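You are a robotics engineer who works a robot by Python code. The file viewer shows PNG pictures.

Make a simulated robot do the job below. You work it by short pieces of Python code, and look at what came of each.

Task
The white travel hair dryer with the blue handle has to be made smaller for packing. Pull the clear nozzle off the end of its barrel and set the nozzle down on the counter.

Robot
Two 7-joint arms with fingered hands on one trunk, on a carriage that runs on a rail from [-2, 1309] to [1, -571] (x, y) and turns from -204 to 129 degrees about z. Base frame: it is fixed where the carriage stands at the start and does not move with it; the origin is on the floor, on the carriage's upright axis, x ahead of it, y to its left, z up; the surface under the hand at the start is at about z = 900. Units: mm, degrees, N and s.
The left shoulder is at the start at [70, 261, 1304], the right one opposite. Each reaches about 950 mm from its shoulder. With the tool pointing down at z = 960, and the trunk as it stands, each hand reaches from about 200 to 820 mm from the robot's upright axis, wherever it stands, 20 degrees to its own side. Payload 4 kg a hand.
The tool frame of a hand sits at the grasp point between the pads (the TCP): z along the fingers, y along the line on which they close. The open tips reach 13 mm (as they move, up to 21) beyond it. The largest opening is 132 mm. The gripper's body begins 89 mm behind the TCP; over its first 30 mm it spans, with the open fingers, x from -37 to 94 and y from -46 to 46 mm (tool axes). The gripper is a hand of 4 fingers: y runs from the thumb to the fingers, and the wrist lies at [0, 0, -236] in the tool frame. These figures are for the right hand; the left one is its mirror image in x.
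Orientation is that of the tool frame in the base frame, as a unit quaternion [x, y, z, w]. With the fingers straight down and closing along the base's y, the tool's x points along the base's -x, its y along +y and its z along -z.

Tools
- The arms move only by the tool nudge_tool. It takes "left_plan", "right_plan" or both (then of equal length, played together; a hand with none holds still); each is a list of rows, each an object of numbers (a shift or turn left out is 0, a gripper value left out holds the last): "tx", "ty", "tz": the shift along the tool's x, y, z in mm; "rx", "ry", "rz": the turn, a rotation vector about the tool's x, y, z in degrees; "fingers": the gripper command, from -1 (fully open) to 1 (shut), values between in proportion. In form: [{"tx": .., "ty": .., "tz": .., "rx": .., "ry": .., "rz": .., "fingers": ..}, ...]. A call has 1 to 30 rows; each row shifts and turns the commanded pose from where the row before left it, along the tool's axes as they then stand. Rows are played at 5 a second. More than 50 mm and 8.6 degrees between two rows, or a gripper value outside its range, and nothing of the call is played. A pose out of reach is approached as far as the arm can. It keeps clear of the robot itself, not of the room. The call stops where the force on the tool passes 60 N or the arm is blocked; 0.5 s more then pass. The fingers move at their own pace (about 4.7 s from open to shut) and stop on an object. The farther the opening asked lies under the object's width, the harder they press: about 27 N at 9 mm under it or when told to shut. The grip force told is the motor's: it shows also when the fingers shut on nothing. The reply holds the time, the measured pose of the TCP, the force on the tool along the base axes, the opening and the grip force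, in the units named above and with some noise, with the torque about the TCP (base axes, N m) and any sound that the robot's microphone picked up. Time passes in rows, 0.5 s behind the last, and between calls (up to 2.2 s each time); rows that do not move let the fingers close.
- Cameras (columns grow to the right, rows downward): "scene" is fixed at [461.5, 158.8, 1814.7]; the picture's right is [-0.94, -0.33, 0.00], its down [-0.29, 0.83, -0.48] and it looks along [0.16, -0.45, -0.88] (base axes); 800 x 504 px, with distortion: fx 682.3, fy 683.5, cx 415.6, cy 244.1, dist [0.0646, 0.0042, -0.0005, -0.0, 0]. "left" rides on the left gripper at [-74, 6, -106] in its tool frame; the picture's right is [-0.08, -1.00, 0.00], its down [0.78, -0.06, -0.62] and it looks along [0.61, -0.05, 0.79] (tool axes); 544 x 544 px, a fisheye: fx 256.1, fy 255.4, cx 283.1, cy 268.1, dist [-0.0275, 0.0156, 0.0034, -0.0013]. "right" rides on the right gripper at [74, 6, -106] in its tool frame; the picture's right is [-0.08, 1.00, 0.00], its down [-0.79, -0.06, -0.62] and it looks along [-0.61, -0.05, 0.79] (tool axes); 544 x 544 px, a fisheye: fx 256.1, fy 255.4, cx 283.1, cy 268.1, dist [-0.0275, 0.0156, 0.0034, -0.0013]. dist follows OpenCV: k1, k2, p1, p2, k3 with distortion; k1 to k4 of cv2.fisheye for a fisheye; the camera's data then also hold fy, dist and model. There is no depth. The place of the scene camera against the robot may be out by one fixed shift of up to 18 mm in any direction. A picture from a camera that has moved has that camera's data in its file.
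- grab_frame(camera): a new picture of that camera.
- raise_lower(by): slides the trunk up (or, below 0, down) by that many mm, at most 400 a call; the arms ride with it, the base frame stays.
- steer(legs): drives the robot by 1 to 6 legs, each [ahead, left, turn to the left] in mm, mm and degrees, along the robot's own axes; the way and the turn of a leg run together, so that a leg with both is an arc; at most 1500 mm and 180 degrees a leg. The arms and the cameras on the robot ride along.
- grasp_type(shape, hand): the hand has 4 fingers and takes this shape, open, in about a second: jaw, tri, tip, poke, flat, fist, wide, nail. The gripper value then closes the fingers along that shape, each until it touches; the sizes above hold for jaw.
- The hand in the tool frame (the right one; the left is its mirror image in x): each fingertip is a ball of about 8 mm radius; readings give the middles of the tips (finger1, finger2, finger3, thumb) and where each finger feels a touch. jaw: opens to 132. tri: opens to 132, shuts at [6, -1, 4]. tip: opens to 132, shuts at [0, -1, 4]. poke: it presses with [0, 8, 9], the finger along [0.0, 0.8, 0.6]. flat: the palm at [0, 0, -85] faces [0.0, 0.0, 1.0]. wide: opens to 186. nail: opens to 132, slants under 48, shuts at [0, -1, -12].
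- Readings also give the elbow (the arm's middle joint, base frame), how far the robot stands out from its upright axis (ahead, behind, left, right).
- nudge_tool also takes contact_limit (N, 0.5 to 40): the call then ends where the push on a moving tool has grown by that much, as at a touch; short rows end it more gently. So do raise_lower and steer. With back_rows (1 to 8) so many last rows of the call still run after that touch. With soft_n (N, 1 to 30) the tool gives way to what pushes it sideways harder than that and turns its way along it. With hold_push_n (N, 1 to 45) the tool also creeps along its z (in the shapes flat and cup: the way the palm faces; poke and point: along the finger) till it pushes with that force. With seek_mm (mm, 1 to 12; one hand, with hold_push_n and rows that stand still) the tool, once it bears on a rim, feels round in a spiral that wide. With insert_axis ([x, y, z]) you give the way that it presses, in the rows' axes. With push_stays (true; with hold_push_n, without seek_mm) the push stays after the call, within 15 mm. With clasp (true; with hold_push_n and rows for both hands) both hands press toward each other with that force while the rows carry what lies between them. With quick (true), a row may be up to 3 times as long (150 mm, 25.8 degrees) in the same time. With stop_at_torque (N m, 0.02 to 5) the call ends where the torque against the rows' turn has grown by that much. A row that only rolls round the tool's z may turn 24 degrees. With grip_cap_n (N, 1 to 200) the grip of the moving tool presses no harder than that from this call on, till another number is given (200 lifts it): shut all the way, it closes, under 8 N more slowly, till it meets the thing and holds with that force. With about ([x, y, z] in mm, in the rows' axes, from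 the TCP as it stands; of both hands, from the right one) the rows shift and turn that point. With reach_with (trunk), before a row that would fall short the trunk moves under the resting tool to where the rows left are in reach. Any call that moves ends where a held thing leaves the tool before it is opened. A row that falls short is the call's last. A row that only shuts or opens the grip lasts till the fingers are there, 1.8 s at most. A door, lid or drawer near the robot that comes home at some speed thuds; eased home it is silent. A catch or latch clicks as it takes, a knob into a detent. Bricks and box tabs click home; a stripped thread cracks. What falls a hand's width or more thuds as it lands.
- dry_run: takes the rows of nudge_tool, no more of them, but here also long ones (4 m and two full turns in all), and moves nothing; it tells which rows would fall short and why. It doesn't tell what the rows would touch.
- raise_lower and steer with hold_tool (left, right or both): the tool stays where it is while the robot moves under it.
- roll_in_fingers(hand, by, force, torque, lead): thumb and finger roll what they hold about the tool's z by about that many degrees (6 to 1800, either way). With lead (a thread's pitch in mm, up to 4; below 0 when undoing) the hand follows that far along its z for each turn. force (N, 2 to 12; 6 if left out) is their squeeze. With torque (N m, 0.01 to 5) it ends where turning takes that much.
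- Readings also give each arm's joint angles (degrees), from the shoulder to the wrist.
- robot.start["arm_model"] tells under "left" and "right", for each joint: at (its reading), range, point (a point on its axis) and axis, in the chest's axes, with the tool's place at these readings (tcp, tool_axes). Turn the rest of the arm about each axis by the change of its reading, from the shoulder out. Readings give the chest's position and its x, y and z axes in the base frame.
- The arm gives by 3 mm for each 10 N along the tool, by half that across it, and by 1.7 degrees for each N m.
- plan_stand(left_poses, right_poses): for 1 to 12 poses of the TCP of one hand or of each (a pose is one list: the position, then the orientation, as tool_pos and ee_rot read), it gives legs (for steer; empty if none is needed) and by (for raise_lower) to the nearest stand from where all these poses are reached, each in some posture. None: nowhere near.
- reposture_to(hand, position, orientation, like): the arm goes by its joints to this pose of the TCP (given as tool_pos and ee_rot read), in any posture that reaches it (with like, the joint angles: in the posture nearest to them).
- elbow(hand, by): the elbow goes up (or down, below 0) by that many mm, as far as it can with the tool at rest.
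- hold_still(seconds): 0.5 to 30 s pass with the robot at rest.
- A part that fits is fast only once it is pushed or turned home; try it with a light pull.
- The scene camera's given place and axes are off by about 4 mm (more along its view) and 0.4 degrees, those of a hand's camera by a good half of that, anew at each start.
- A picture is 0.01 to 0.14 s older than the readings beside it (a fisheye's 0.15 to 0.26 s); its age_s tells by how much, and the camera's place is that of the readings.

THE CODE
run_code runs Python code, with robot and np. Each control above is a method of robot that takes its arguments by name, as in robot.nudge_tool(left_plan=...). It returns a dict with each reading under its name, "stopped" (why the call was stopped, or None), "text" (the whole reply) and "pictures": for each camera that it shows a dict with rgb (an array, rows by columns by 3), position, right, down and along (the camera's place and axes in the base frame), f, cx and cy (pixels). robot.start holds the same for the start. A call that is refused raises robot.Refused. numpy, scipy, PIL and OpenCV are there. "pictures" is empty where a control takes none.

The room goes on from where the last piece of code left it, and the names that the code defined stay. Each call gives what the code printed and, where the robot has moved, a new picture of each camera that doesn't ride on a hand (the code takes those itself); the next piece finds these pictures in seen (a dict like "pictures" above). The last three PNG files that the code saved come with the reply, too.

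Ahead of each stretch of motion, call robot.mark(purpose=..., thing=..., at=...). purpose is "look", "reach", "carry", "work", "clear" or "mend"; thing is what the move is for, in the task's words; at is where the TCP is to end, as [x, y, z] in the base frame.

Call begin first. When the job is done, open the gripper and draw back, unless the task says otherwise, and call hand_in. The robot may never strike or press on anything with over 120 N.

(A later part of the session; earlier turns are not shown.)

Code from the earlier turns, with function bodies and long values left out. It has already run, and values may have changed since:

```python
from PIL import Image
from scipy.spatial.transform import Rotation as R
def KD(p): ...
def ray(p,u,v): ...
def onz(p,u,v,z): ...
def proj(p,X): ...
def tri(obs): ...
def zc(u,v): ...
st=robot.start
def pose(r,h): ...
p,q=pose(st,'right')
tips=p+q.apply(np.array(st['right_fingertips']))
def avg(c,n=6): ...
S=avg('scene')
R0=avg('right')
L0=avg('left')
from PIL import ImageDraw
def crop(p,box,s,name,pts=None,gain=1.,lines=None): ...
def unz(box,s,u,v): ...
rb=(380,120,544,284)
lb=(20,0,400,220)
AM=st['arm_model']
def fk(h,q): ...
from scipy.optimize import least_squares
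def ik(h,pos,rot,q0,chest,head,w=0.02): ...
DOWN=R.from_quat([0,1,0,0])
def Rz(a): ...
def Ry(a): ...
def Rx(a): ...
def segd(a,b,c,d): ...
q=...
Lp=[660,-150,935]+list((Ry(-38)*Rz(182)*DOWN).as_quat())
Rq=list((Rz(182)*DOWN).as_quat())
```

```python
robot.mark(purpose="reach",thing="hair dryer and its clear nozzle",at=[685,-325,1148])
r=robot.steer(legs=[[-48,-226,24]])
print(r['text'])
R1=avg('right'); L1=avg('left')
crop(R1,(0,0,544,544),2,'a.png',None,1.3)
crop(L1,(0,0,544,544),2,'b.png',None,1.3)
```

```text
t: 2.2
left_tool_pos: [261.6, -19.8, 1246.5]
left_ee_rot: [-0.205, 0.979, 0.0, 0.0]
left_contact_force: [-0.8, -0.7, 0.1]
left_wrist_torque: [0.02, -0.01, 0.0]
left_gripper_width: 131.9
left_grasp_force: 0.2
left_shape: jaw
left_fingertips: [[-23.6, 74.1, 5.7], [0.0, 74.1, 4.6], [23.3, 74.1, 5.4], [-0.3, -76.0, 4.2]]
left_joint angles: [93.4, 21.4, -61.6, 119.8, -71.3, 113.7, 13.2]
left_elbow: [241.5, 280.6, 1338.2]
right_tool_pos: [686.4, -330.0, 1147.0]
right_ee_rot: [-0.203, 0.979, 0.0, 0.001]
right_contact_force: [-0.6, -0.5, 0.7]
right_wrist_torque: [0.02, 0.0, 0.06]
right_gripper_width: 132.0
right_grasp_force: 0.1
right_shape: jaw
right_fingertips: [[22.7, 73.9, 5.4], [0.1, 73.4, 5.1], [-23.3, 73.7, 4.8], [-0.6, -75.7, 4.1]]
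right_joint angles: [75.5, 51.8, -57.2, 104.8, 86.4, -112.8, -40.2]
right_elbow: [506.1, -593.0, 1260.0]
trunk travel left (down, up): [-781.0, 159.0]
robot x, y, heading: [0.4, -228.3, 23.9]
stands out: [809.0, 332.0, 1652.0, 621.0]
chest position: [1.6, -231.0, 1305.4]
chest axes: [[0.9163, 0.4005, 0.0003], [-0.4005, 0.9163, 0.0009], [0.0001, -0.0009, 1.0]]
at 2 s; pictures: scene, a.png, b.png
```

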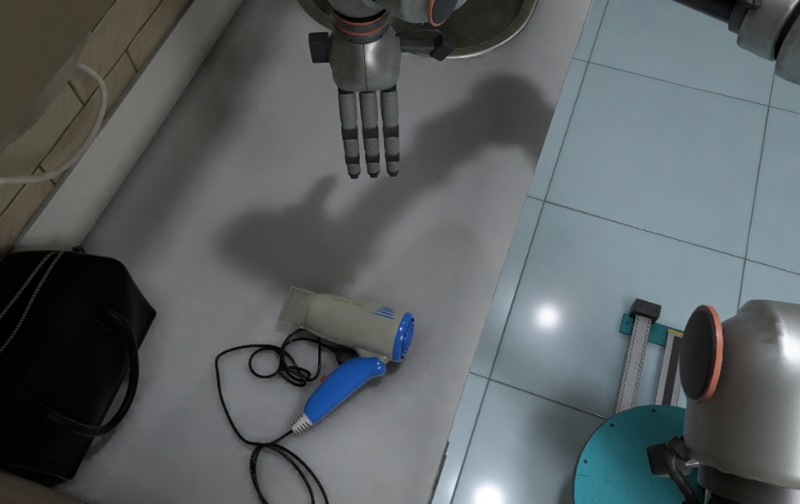

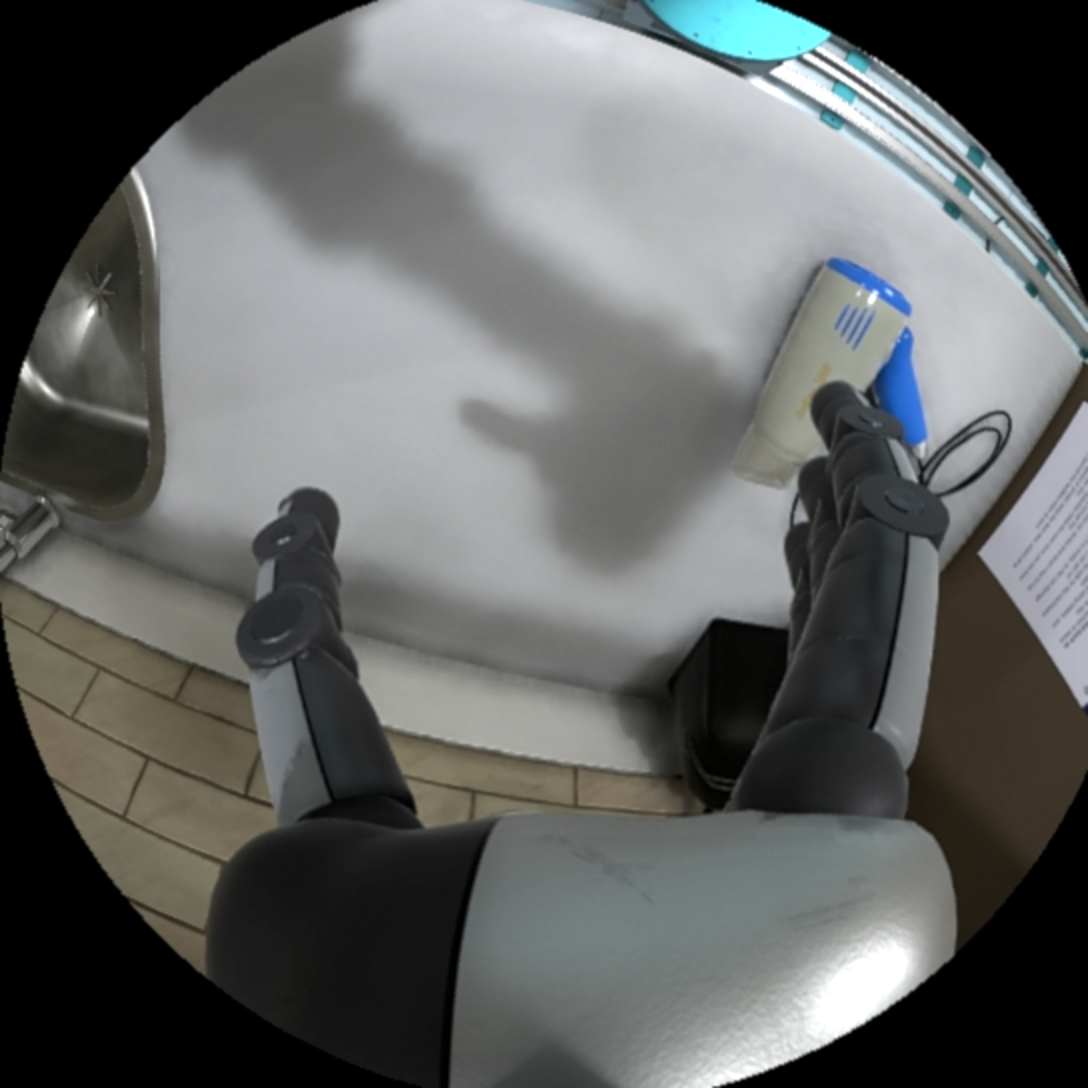

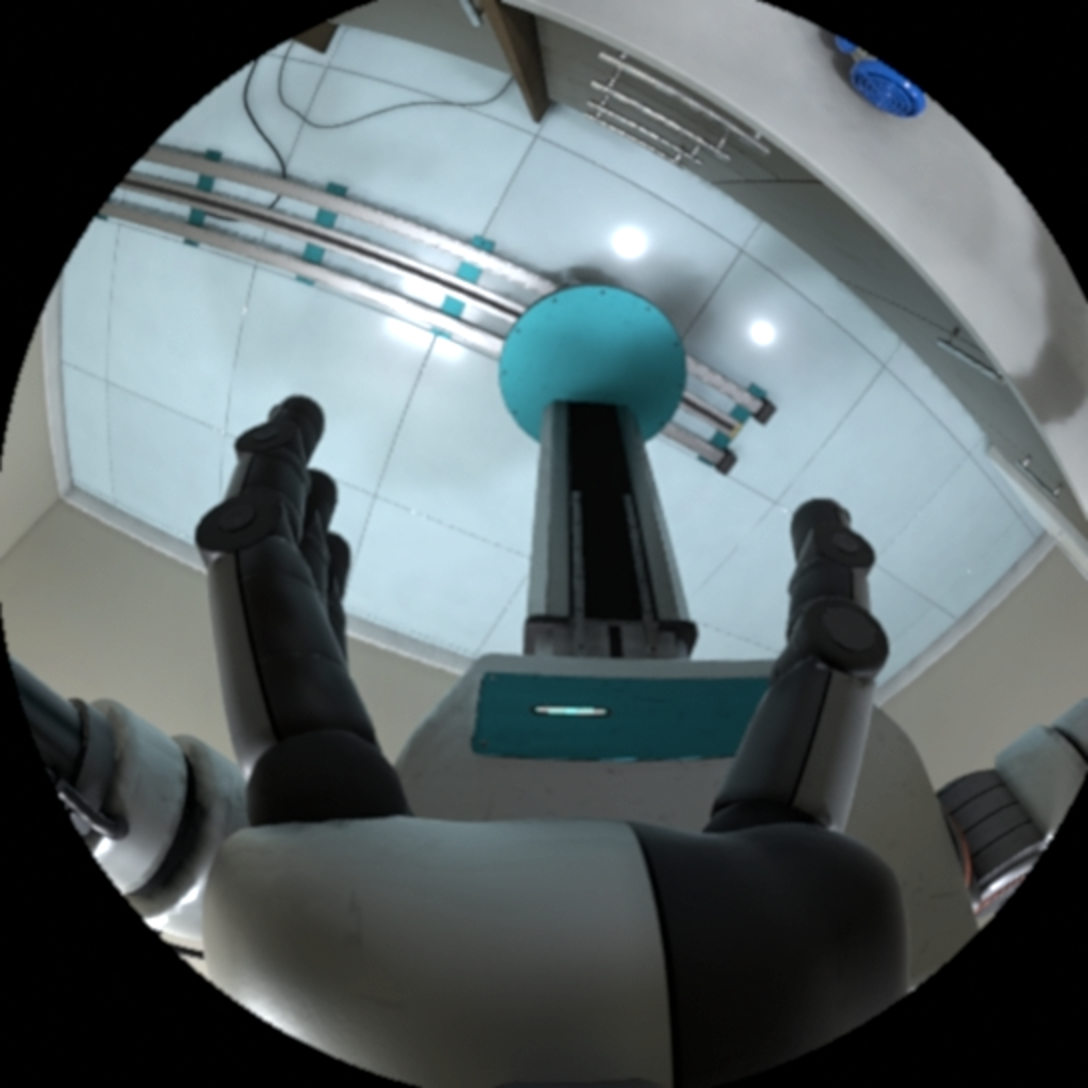

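```python
b1=(350,115,490,255)
crop(R1,b1,8,'a.png',None,1.3)
last=r
def rows_to(p0,r0,poses,fing=None):
    rows=[];p=np.array(p0,float);q=r0
    for i,(pp,qq) in enumerate(poses):
        d=q.inv().apply(np.array(pp)-p); rv=np.degrees((q.inv()*qq).as_rotvec())
        row=dict(zip(('tx','ty','tz','rx','ry','rz'),[float(x) for x in np.r_[d,rv]]))
        if fing is not None:
            f=fing[i] if hasattr(fing,'__len__') else fing
            if f is not None: row['fingers']=float(f)
        rows.append(row);p=np.array(pp,float);q=qq
    return rows
def ease(n,k=3):
    w=np.array([min(1,(i+1)/(k+1),(n-i)/(k+1)) for i in range(n)]); return np.cumsum(w)/w.sum()
def fv(w): return 1-2*w/132
N=25
pl,ql=pose(last,'left'); pr,qr=pose(last,'right')
def path(p0,q0,p1,yaw0,yaw1,tilt,ss):
    e=(q0*(Rz(yaw0)*DOWN).inv()).as_rotvec()
    return [(p0+(np.array(p1)-p0)*s,R.from_rotvec(e*(1-s))*Ry(-tilt*s)*Rz(yaw0+(yaw1-yaw0)*s)*DOWN) for s in ss]
PL=path(pl,ql,[615,-150,1025],23.7,182,36,ease(28,2)); PR=path(pr,qr,[745,-160,1035],23.4,-178,0,ease(28,2))
ch=np.array(last['chest position'])
for h,PP in (('left',PL),('right',PR)):
    q=np.array(last[h+'_joint angles'])
    for i,(a,b) in enumerate(PP):
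        q,er,pts=ik(h,a,b,q,ch,23.7)
        if i%4==3: print(h,q,round(er,1),pts[3],pts[5])
LR=rows_to(pl,ql,PL,fv(92)); RR=rows_to(pr,qr,PR,fv(80))
print(robot.dry_run(left_plan=LR,right_plan=RR)['text'])
```

```text
left [ 93.   20.1 -66.  117.3 -79.5 109.7  27.3] 0.0 [ 248.4  272.9 1337.1] [ 285.2  -34.8 1456.7]
left [ 91.5  17.4 -70.5 113.2 -90.2 104.7  47.5] 0.0 [ 260.8  258.4 1325. ] [ 316.9  -54.8 1419.9]
left [  88.5   13.9  -73.5  108.4 -100.8  100.4   68.4] 0.0 [ 274.4  239.8 1304.8] [ 349.   -74.9 1380.9]
left [  84.4   10.   -75.   102.6 -111.7   96.3   89.2] 0.0 [ 286.6  217.5 1277. ] [ 381.7  -94.9 1339.8]
left [  79.2    5.8  -75.1   95.8 -123.1   92.   109.5] 0.0 [ 295.3  191.2 1243. ] [ 415.1 -114.9 1296.6]
left [  73.2    1.1  -73.7   87.7 -134.7   86.8  129.1] 0.0 [ 299.3  159.7 1205.8] [ 449.5 -135.  1251.4]
left [  68.4   -2.9  -71.7   80.4 -143.6   81.6  143.4] 0.0 [ 299.3  131.4 1178.2] [ 476.1 -150.  1216.3]
right [  74.5   49.   -57.9  102.9   84.  -111.8  -16.6] 0.0 [ 514.1 -578.9 1250.5] [ 692.8 -310.4 1370.4]
right [  73.2   44.8  -58.3   99.4   80.8 -111.    14.1] 0.0 [ 521.1 -554.  1239.3] [ 701.9 -284.3 1353.1]
right [  71.8   40.4  -58.2   95.3   77.2 -110.4   44.3] 0.0 [ 526.1 -527.1 1227.1] [ 711.  -258.2 1335.9]
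right [  70.4   35.6  -57.6   90.5   73.3 -110.    73.9] 0.0 [ 528.8 -498.1 1214.2] [ 720.  -232.  1318.7]
right [  68.9   30.5  -56.4   85.    68.8 -109.6  102.9] 0.0 [ 528.9 -466.7 1201.4] [ 729.1 -205.9 1301.5]
right [  67.7   25.1  -54.8   78.5   63.8 -109.   131.1] 0.0 [ 526.  -432.8 1189.8] [ 738.1 -179.7 1284.2]
right [  67.    20.7  -53.2   72.9   59.7 -108.2  151.9] 0.0 [ 522.  -405.7 1182.9] [ 744.9 -160.  1271.3]
every row is in reach
left fingertips at the last pose, as now bent (base frame): [[601.0, -224.0, 1008.0], [619.0, -223.0, 1021.0], [638.0, -222.0, 1035.0], [615.0, -73.0, 1019.0]]
right fingertips at the last pose, as now bent (base frame): [[770.0, -233.0, 1030.0], [747.0, -234.0, 1030.0], [724.0, -234.0, 1030.0], [742.0, -85.0, 1031.0]]
at 2 s; pictures: scene, a.png
```

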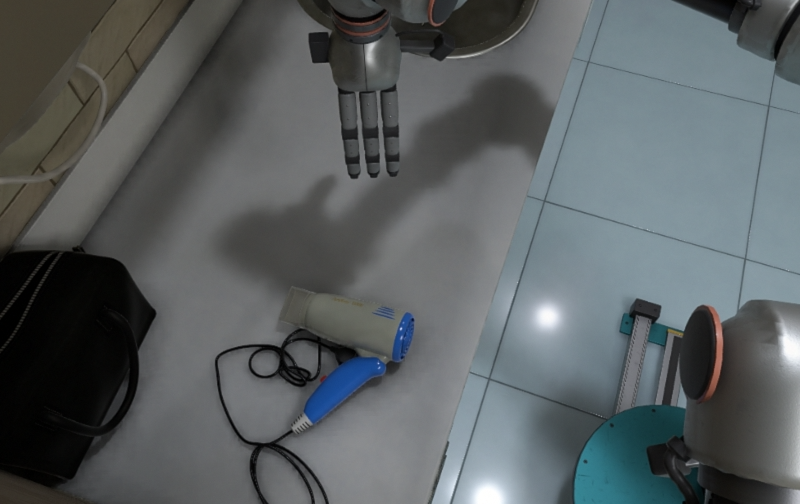

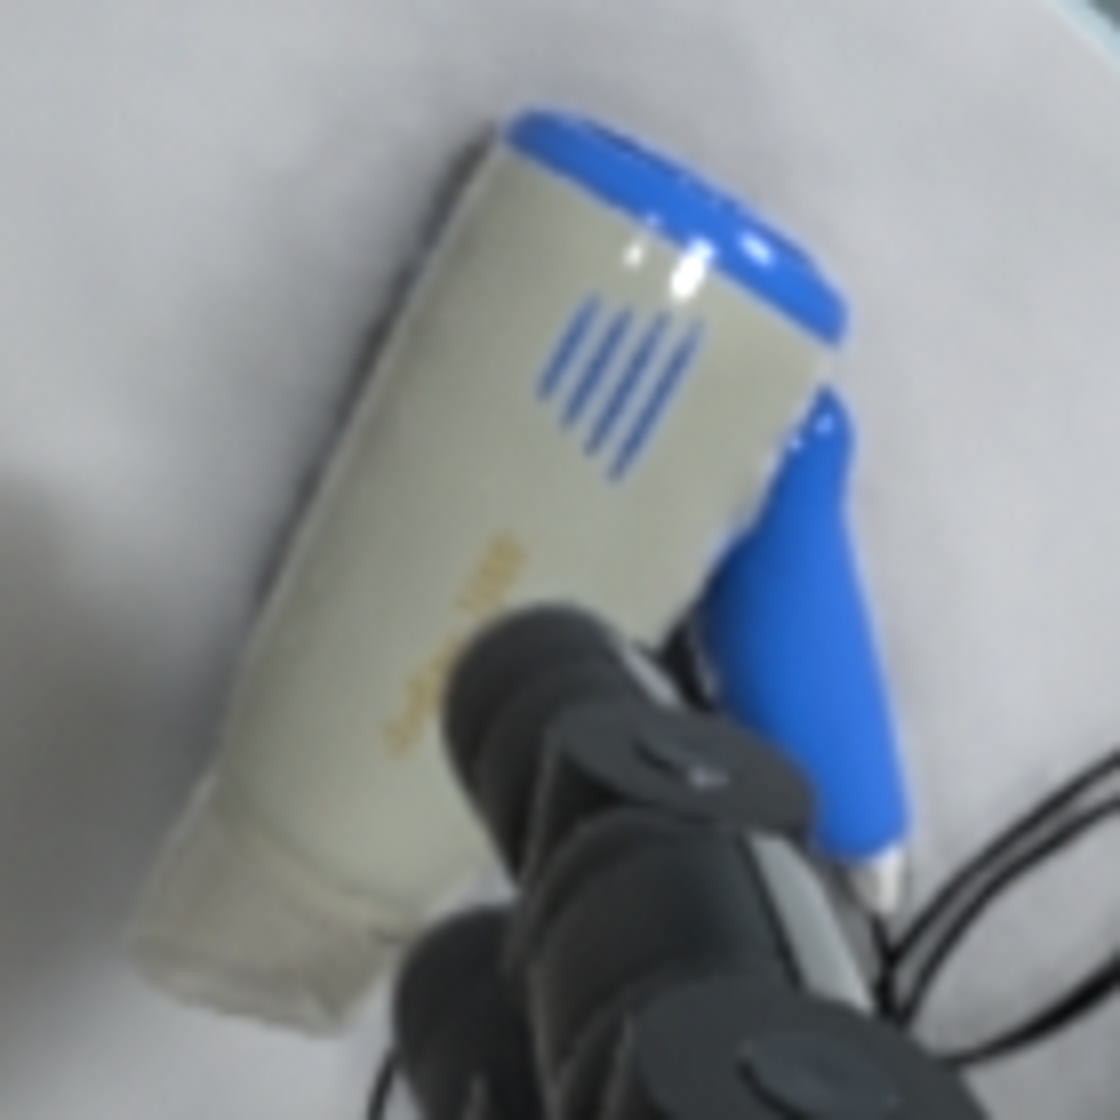

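```python
S2=dict(S); S2['position']=S['position']+[-8,0,0]
sb=(265,270,365,360)
print(tri([(S2,*unz(sb,12,325,195)),(R1,*unz(b1,8,130,950))]),tri([(S2,*unz(sb,12,168,598)),(R1,*unz(b1,8,335,1035))]))
print(tri([(S2,*zc(860,315)),(R1,*unz(b1,8,615,480)),(R0,*unz(rb,7,430,512))]))
robot.mark(purpose="reach",thing="clear nozzle (right hand) and the dryer's barrel (left hand)",at=[745,-160,1035])
r=robot.grasp_type(shape="tip",hand="right")
print(r['right_fingertips'])
r=robot.nudge_tool(left_plan=LR,right_plan=RR); last=r
print(r['text'])
cmdL=PL[-1];cmdR=PR[-1]
R2=avg('right'); L2=avg('left')
crop(R2,(0,0,544,544),2,'a.png',None,1.3)
crop(L2,(0,0,544,544),2,'b.png',None,1.3)
```

```text
(array([ 755.8, -174.8,  926.3]), [np.float64(3.141790614074564), np.float64(3.141790614074495)]) (array([ 754.7, -122.6,  925.2]), [np.float64(0.5491922750734533), np.float64(0.5491922750736682)])
(array([ 626.3, -159.3,  966.6]), [np.float64(1.5387381324232121), np.float64(1.300925017941916), np.float64(1.4843946573282507)])
[[23.3, 100.3, -10.9], [0.1, 73.4, 5.1], [-23.6, 100.9, -10.3], [0.3, -75.6, 3.7]]
t: 9.0
left_tool_pos: [613.6, -149.1, 1024.0]
left_ee_rot: [0.952, 0.015, 0.306, 0.005]
left_contact_force: [-0.2, -0.9, 0.4]
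left_wrist_torque: [0.02, -0.02, 0.02]
left_gripper_width: 92.3
left_grasp_force: 0.0
left_shape: jaw
left_fingertips: [[-23.8, 54.0, 5.7], [-0.4, 53.9, 6.4], [22.9, 53.8, 5.9], [-1.2, -55.0, 3.8]]
left_joint angles: [77.4, -2.3, -82.8, 78.6, -133.9, 75.1, 150.3]
left_elbow: [312.4, 141.1, 1228.1]
right_tool_pos: [744.4, -159.0, 1035.5]
right_ee_rot: [1.0, 0.018, -0.001, -0.001]
right_contact_force: [-0.2, 0.2, -0.2]
right_wrist_torque: [0.01, -0.01, 0.0]
right_gripper_width: 80.2
right_grasp_force: 0.1
right_shape: tip
right_fingertips: [[22.5, 102.9, -12.1], [-0.3, 46.8, 5.0], [-23.2, 102.9, -11.9], [-0.2, -49.1, 2.5]]
right_joint angles: [75.6, 25.8, -70.0, 74.0, 73.7, -99.2, 156.1]
right_elbow: [536.0, -430.9, 1228.5]
left joints allow a turn about the tool's z of: [340.0, -40.0]
right joints allow a turn about the tool's z of: [20.0, -330.0]
trunk travel left (down, up): [-781.0, 159.0]
robot x, y, heading: [0.5, -228.5, 23.9]
stands out: [810.0, 332.0, 1652.0, 554.0]
chest position: [0.7, -229.6, 1304.7]
chest axes: [[0.9162, 0.4008, 0.0], [-0.4008, 0.9162, 0.0], [0.0, 0.0, 1.0]]
at 9 s; pictures: scene, a.png, b.png
```

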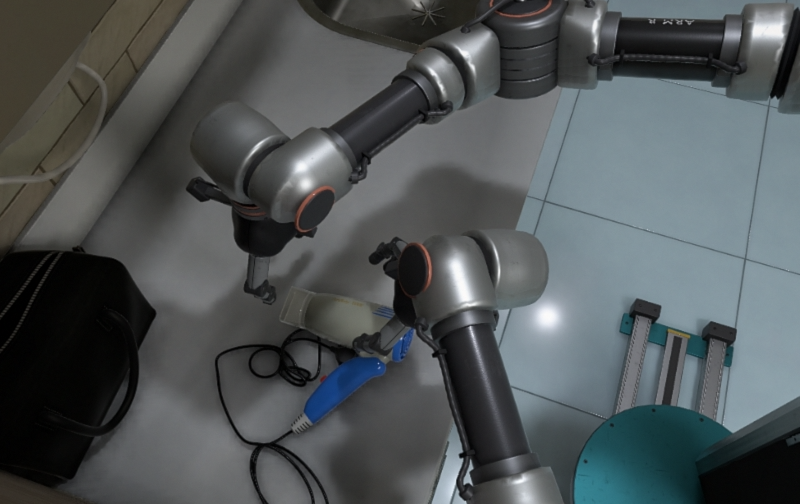

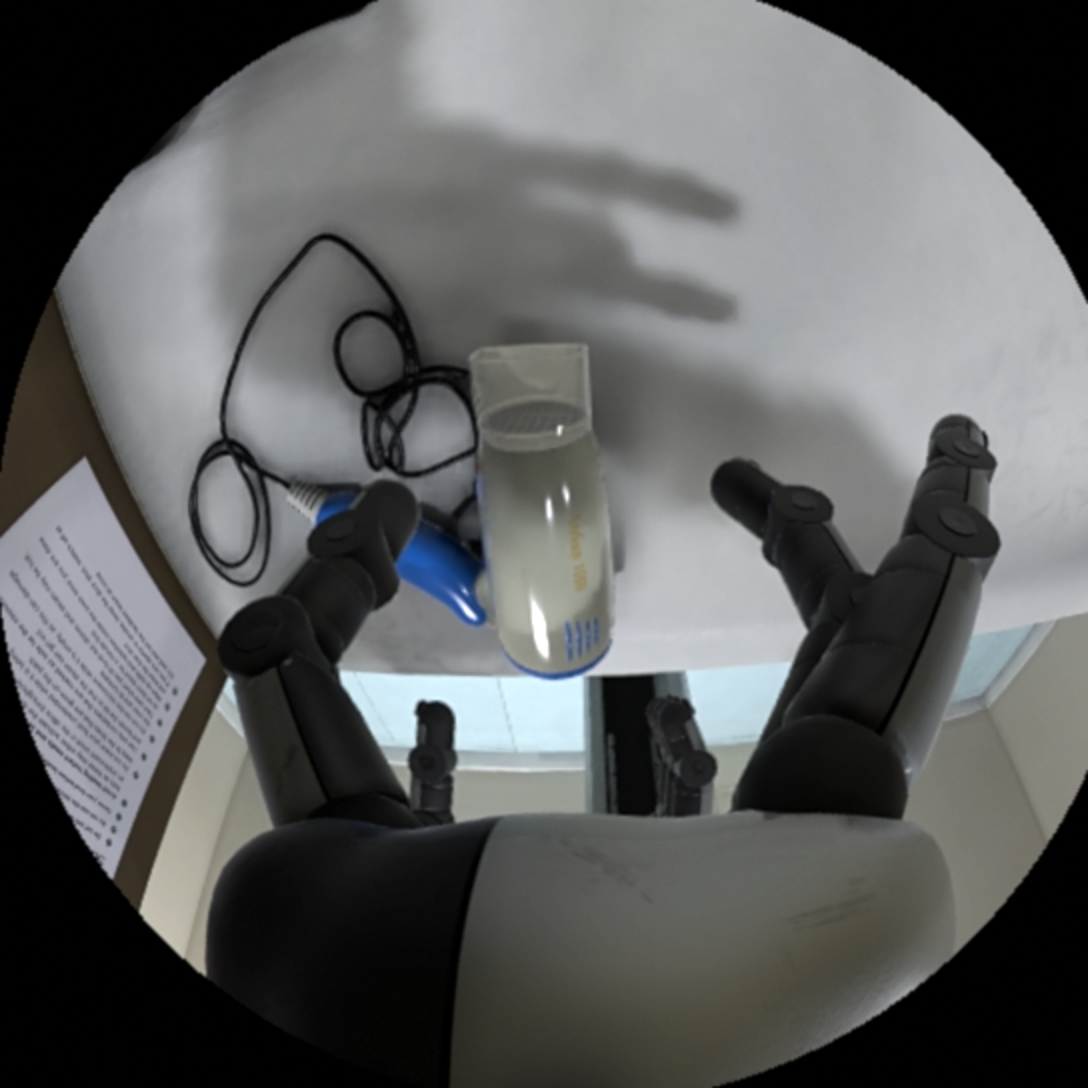

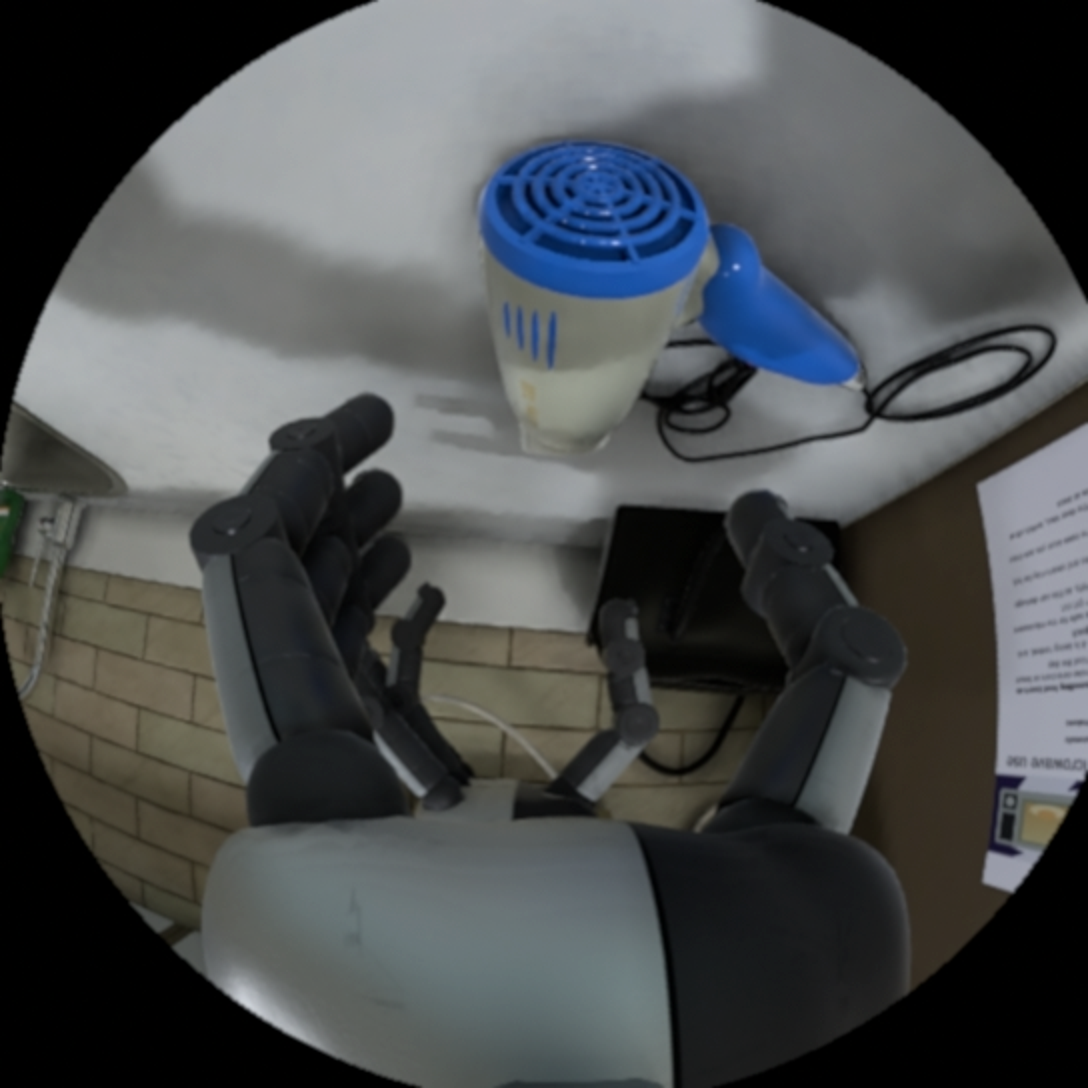

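```python
b2=(195,155,335,345); b3=(225,55,445,245)
crop(R2,b2,7,'a.png',None,1.6)
crop(L2,b3,6,'b.png',None,1.6)
S3=avg('scene')
crop(S3,(170,80,570,400),3,'c.png',None,1.8)
```

```text
at 9 s; pictures: a.png, b.png, c.png
```

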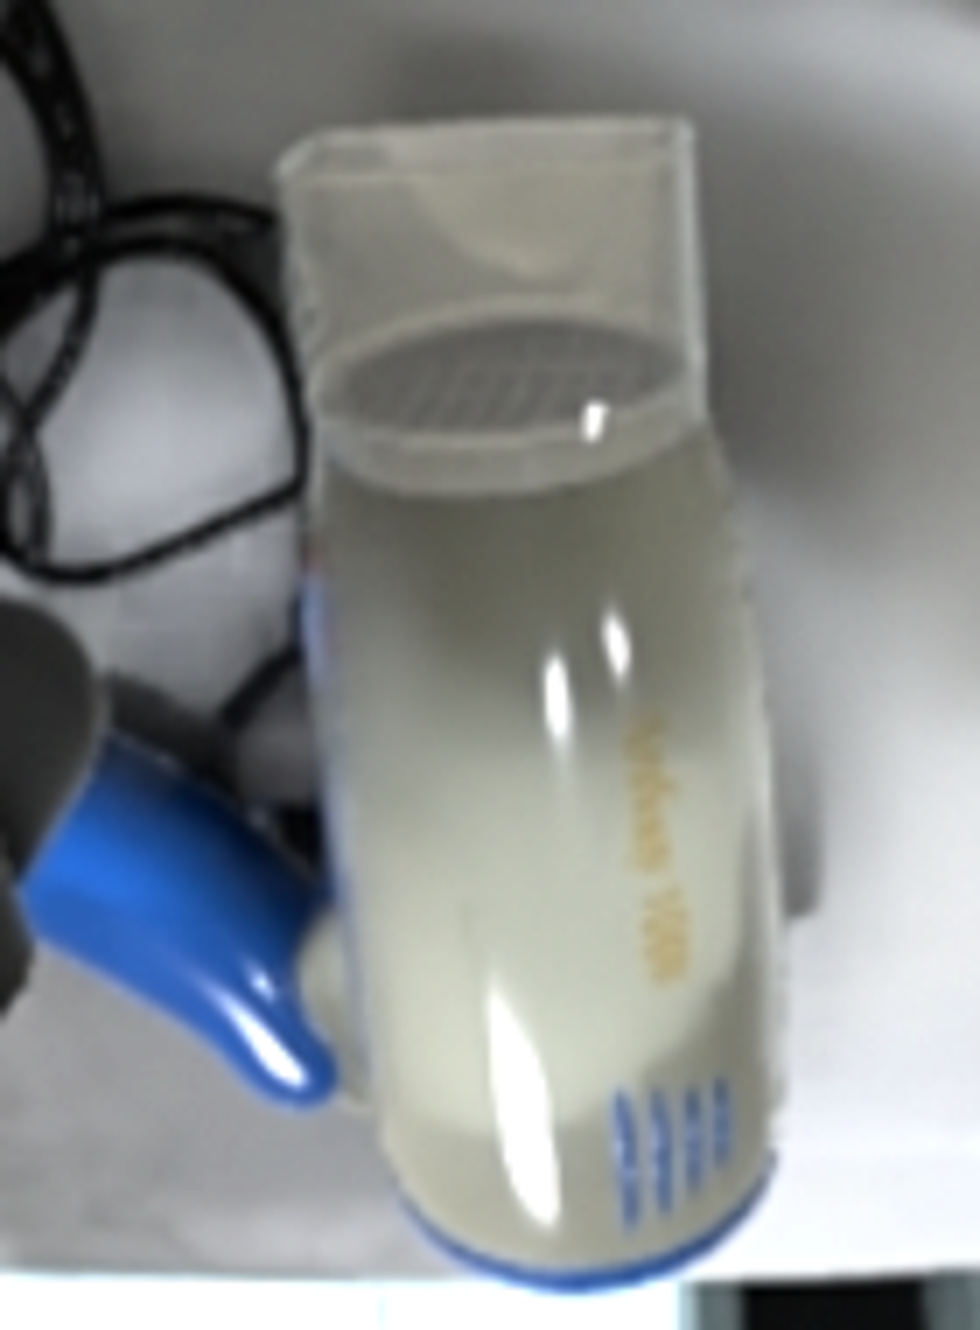

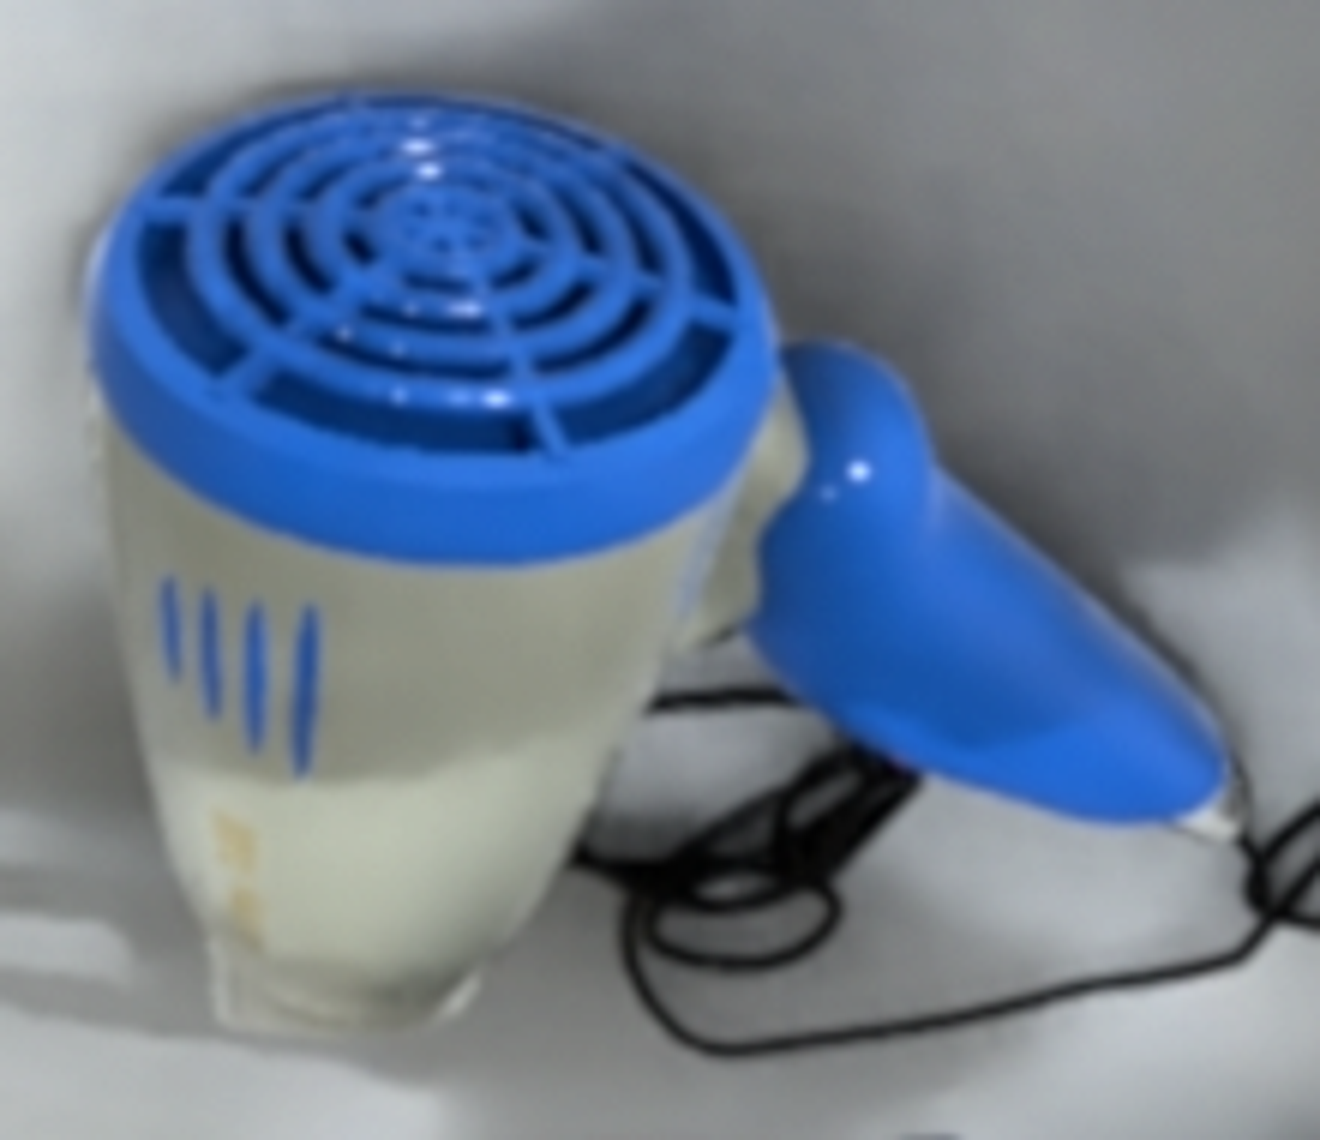

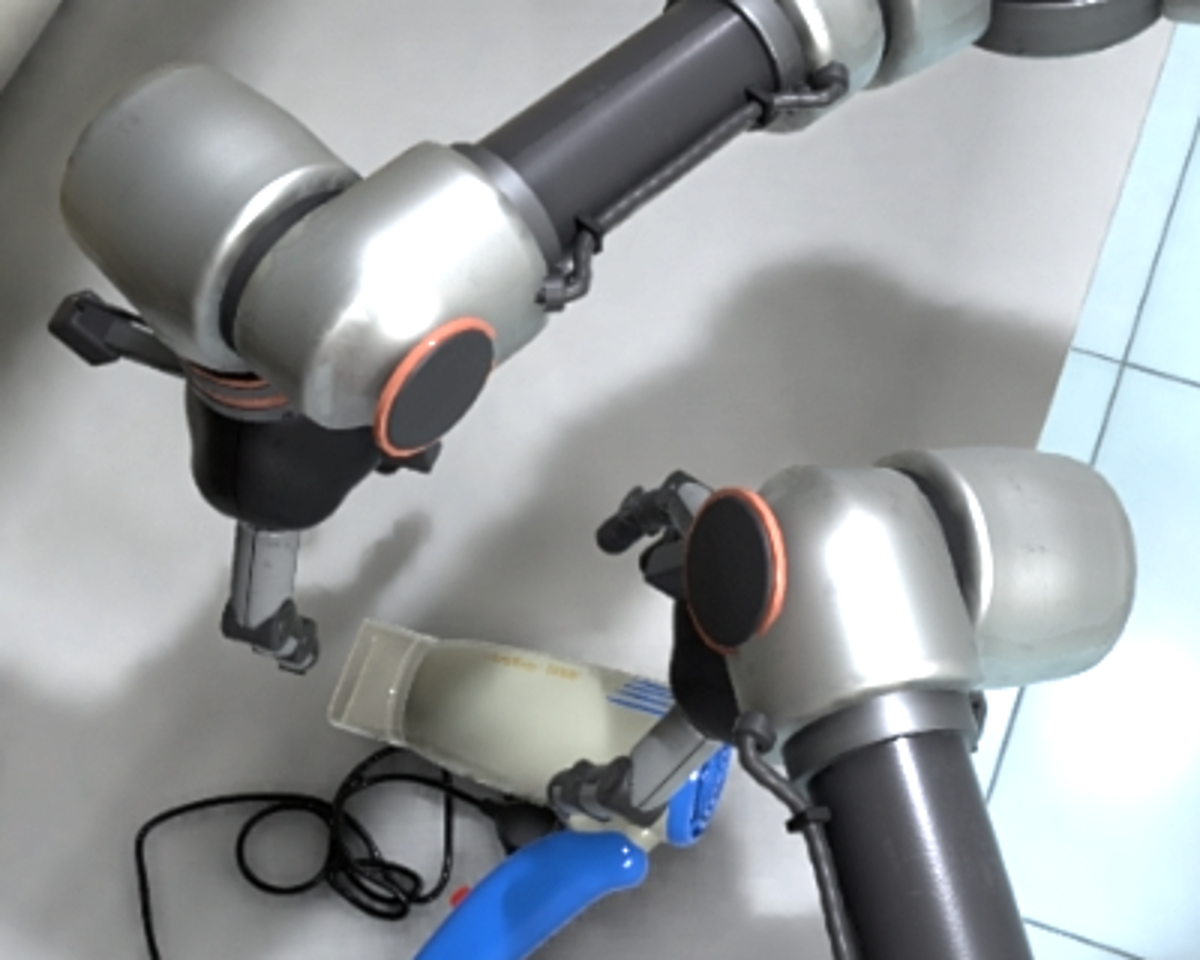

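```python
sc=(170,80,570,400)
F={'vlf':[(R0,*unz(rb,7,430,512)),(R1,*unz(b1,8,615,480)),(R2,*unz(b2,7,620,1090)),(L2,*unz(b3,6,302,778))],
'vlr':[(R0,*unz(rb,7,455,365)),(R1,*unz(b1,8,700,318)),(R2,*unz(b2,7,632,1232)),(L2,*unz(b3,6,312,603))],
'vsf':[(R0,*unz(rb,7,355,462)),(R1,*unz(b1,8,543,402)),(R2,*unz(b2,7,720,1080)),(L2,*unz(b3,6,177,685))],
'grille':[(R0,*unz(rb,7,420,212)),(L2,*unz(b3,6,445,222))],
'cross':[(R0,*unz(rb,7,800,720)),(R2,113,221),(L2,*unz(b3,6,1270,905))],
'corner':[(R2,162.3,117.8),(L2,*unz(b3,6,715,1050))]}
X={}
for k,o in F.items():
    X[k],e=tri(o); print(k,X[k],np.array(e))
SF={'vlf':zc(860,315),'vlr':zc(972,345),'cross':zc(325,970),'corner':zc(85,540)}
def res(d):
    T=dict(S);T['position']=S['position']+d
    return np.r_[np.concatenate([proj(T,X[k])[0]-SF[k] for k in SF]),d*0.05]
s=least_squares(res,np.zeros(3)); print(s.x,s.fun)
S2=dict(S);S2['position']=S['position']+s.x; SOFF=s.x
S3['position']=S2['position']
print('tip -y',tri([(S2,*unz(sb,12,325,197)),(R2,*unz(b2,7,690,160))]))
print('tip +y',tri([(S2,*unz(sb,12,168,598)),(R2,*unz(b2,7,285,165)),(R1,*unz(b1,8,335,1035))]))
def fitc(c,ax,rad):
    ax=ax/np.linalg.norm(ax);u=np.cross([0,0,1],ax);u/=np.linalg.norm(u);v=np.cross(ax,u);t=np.linspace(0,2*np.pi,200)[:,None]
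    return c+rad*(np.cos(t)*u+np.sin(t)*v)
def cres(C,obs):
    out=[]
    for p,uv in obs:
        Q=proj(p,C); A=Q[:-1];B=Q[1:]
        for x in uv:
            t=np.clip(((x-A)*(B-A)).sum(1)/((B-A)**2).sum(1),0,1); out.append(np.linalg.norm(A+(B-A)*t[:,None]-x,axis=1).min())
    return out
oc=[(R2,[np.array(unz(b2,7,*x)) for x in [(325,455),(380,487),(460,497),(560,486),(640,460),(700,420)]]),
    (S2,[np.array(unz(sb,12,*x)) for x in [(590,305),(545,375),(500,480),(478,580),(480,670)]]),
    (R1,[np.array(unz(b1,8,*x)) for x in [(220,775),(270,845),(340,895),(400,915)]])]
orr=[(L2,[np.array(unz(b3,6,*x)) for x in [(100,390),(200,490),(330,548),(470,568),(620,545),(720,485),(778,370)]]),
     (R1,[np.array(unz(b1,8,*x)) for x in [(505,145),(600,200),(750,292),(835,347)]]),
     (R0,[np.array(unz(rb,7,*x)) for x in [(260,240),(380,300),(500,325),(565,315)]]),
     (S2,[np.array(zc(*x)) for x in [(1030,312),(985,390),(963,490),(970,552)]])]
def res(x):
    a,b=x[:3],x[3:6]; return cres(fitc(a,b-a,x[6]),orr)+cres(fitc(b,b-a,x[7]),oc)
s=least_squares(res,[585,-153,935,718,-148,930,36,24]); print(s.x,s.fun)
A,B=s.x[:3],s.x[3:6]; ax=(B-A)/np.linalg.norm(B-A); print(np.degrees(np.arctan2(ax[1],ax[0])),np.degrees(np.arcsin(ax[2])))
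Ls=[fitc(A,ax,s.x[6]),fitc(B,ax,s.x[7]),[A+ax*t for t in np.linspace(-15,170,20)]]
crop(R2,b2,7,'a.png',[B+ax*t for t in (0,10,20,30,40)],1.6,Ls)
crop(S2,(265,270,425,400),7,'b.png',[B+ax*t for t in (0,10,20,30,40)],1.7,Ls)
crop(R1,b1,7,'c.png',[B+ax*t for t in (0,10,20,30,40)],1.3,Ls)
```

```text
vlf [ 627.2 -157.1  966.8] [1.7 3.4 2.3 3.9]
vlr [ 596.2 -158.1  968.4] [1.8 3.7 2.6 4.1]
vsf [ 621.4 -171.7  959.5] [2.7 3.1 2.2 4.2]
grille [ 573.4 -150.7  939.4] [2.7 2.7]
cross [711.6  46.9 900.7] [4.7 3.2 3.6]
corner [816.9 -49.4 904. ] [0.5 0.5]
[-12.6  10.4  20. ] [ 0.3 -0.4 -0.7 -0.5 -4.6  3.   5.3 -2.3 -0.6  0.5  1. ]
tip -y (array([ 755.3, -167.1,  942.6]), [np.float64(0.9475480004822954), np.float64(0.9475480004823287)])
tip +y (array([ 754.6, -119.4,  925.4]), [np.float64(2.8174328694085244), np.float64(3.1570861764726663), np.float64(2.8698216136808026)])
[ 584.6 -149.2  939.8  715.3 -144.7  926.6   34.6   26.7] [1.6 0.3 1.1 1.7 1.2 0.4 1.4 2.3 0.2 0.1 0.6 0.8 2.1 2.8 2.5 1.3 1.2 1.
 1.3 0.5 0.5 0.9 0.5 0.4 1.4 0.5 0.2 0.5 0.6 0.4 1.3 0.1 0.6 1.7]
1.9597617852283058 -5.7411489736477055
at 9 s; pictures: a.png, b.png, c.png
```

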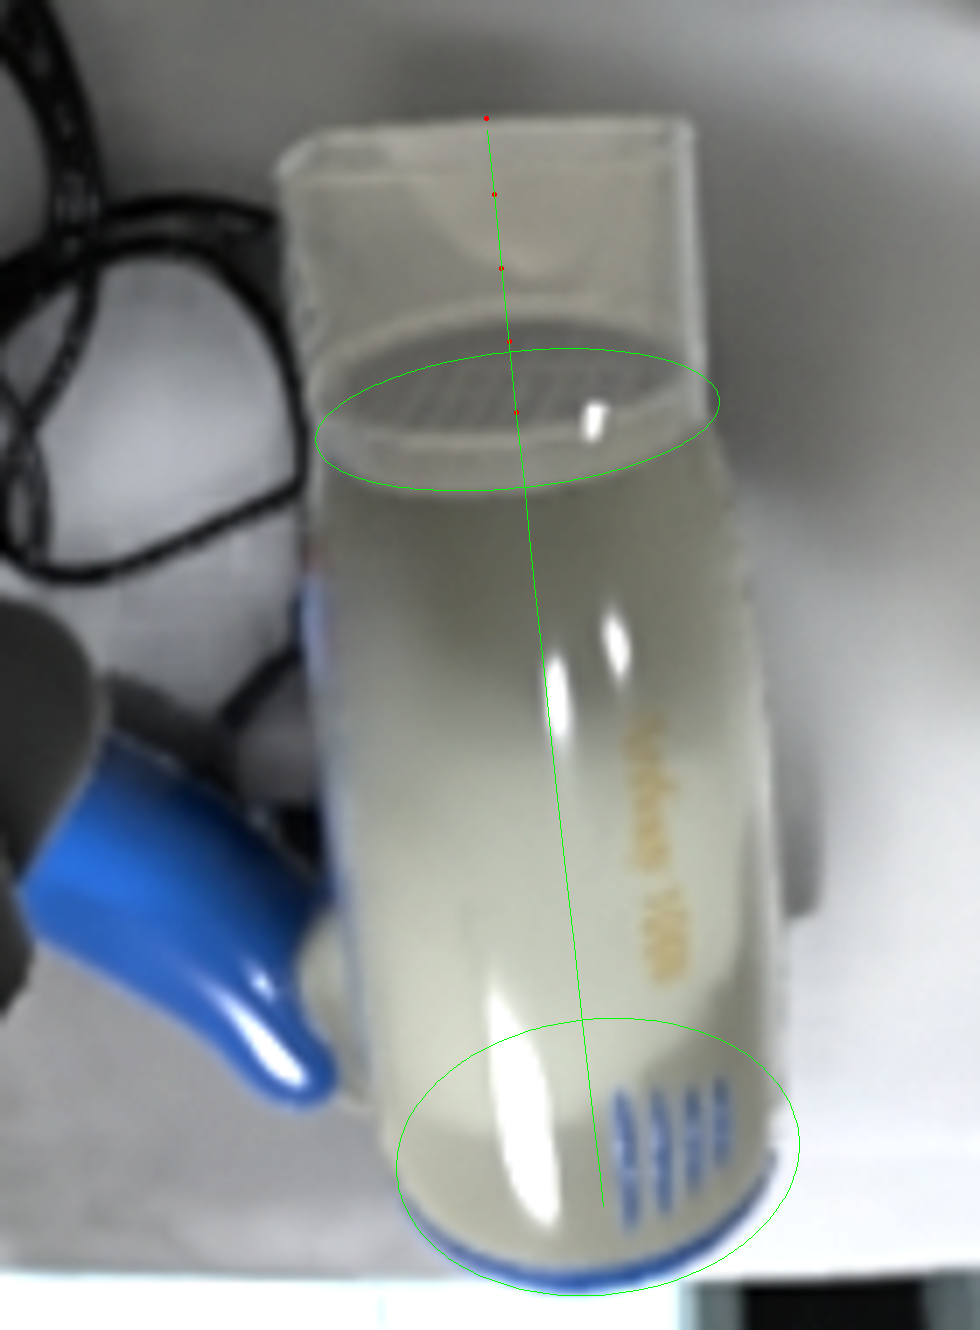

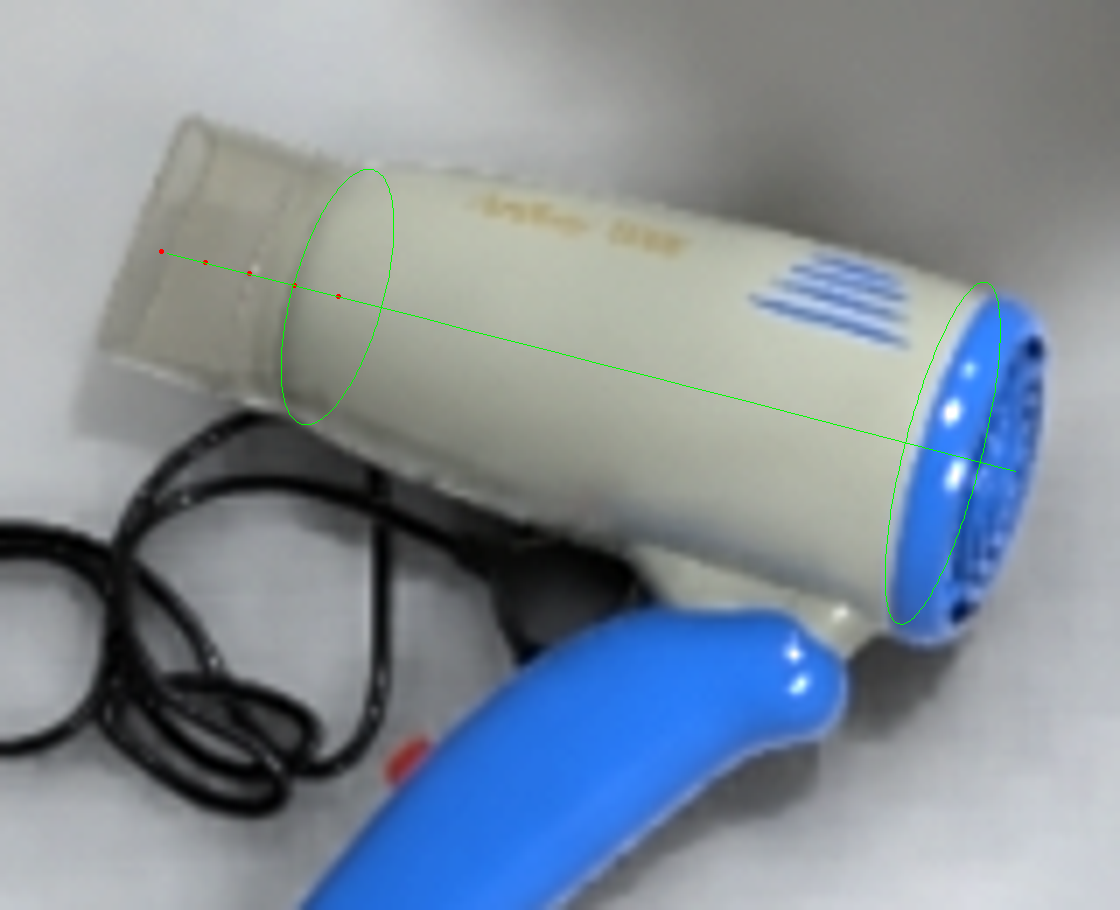

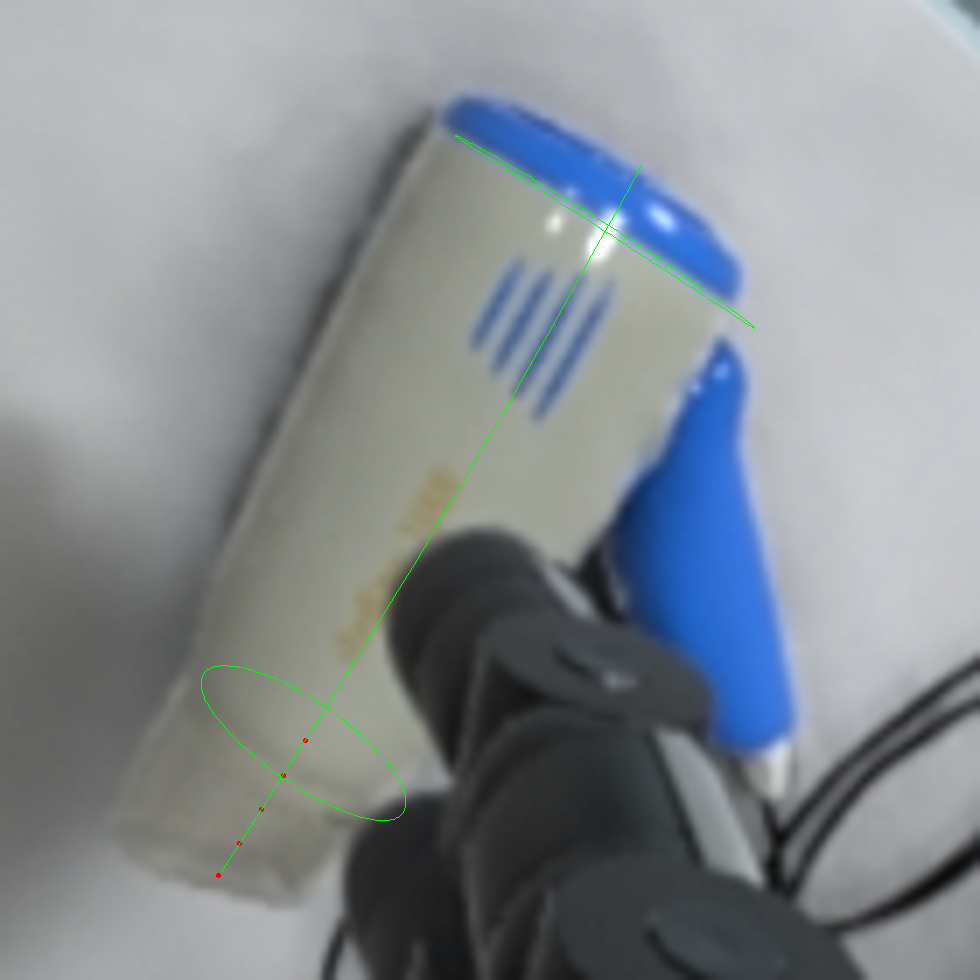

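```python
def tipsw(r,h):
    p,q=pose(r,h); return p+q.apply(np.array(r[h+'_fingertips']))
def ballc(p,c,rad=8):
    return fitc(c,c-p['position']+1e-3,rad)
tR=tipsw(last,'right'); tL=tipsw(last,'left')
b4=(150,190,510,420); b5=(130,180,440,360)
crop(R2,b4,4,'a.png',np.r_[tR,tL],2.0,[ballc(R2,c) for c in np.r_[tR,tL]])
crop(L2,b5,4,'b.png',np.r_[tR,tL],2.0,[ballc(L2,c) for c in np.r_[tR,tL]])
crop(S3,(230,220,430,380),6,'c.png',np.r_[tR,tL],2.0,[ballc(S3,c) for c in np.r_[tR,tL]])
```

```text
at 9 s; pictures: a.png, b.png, c.png
```

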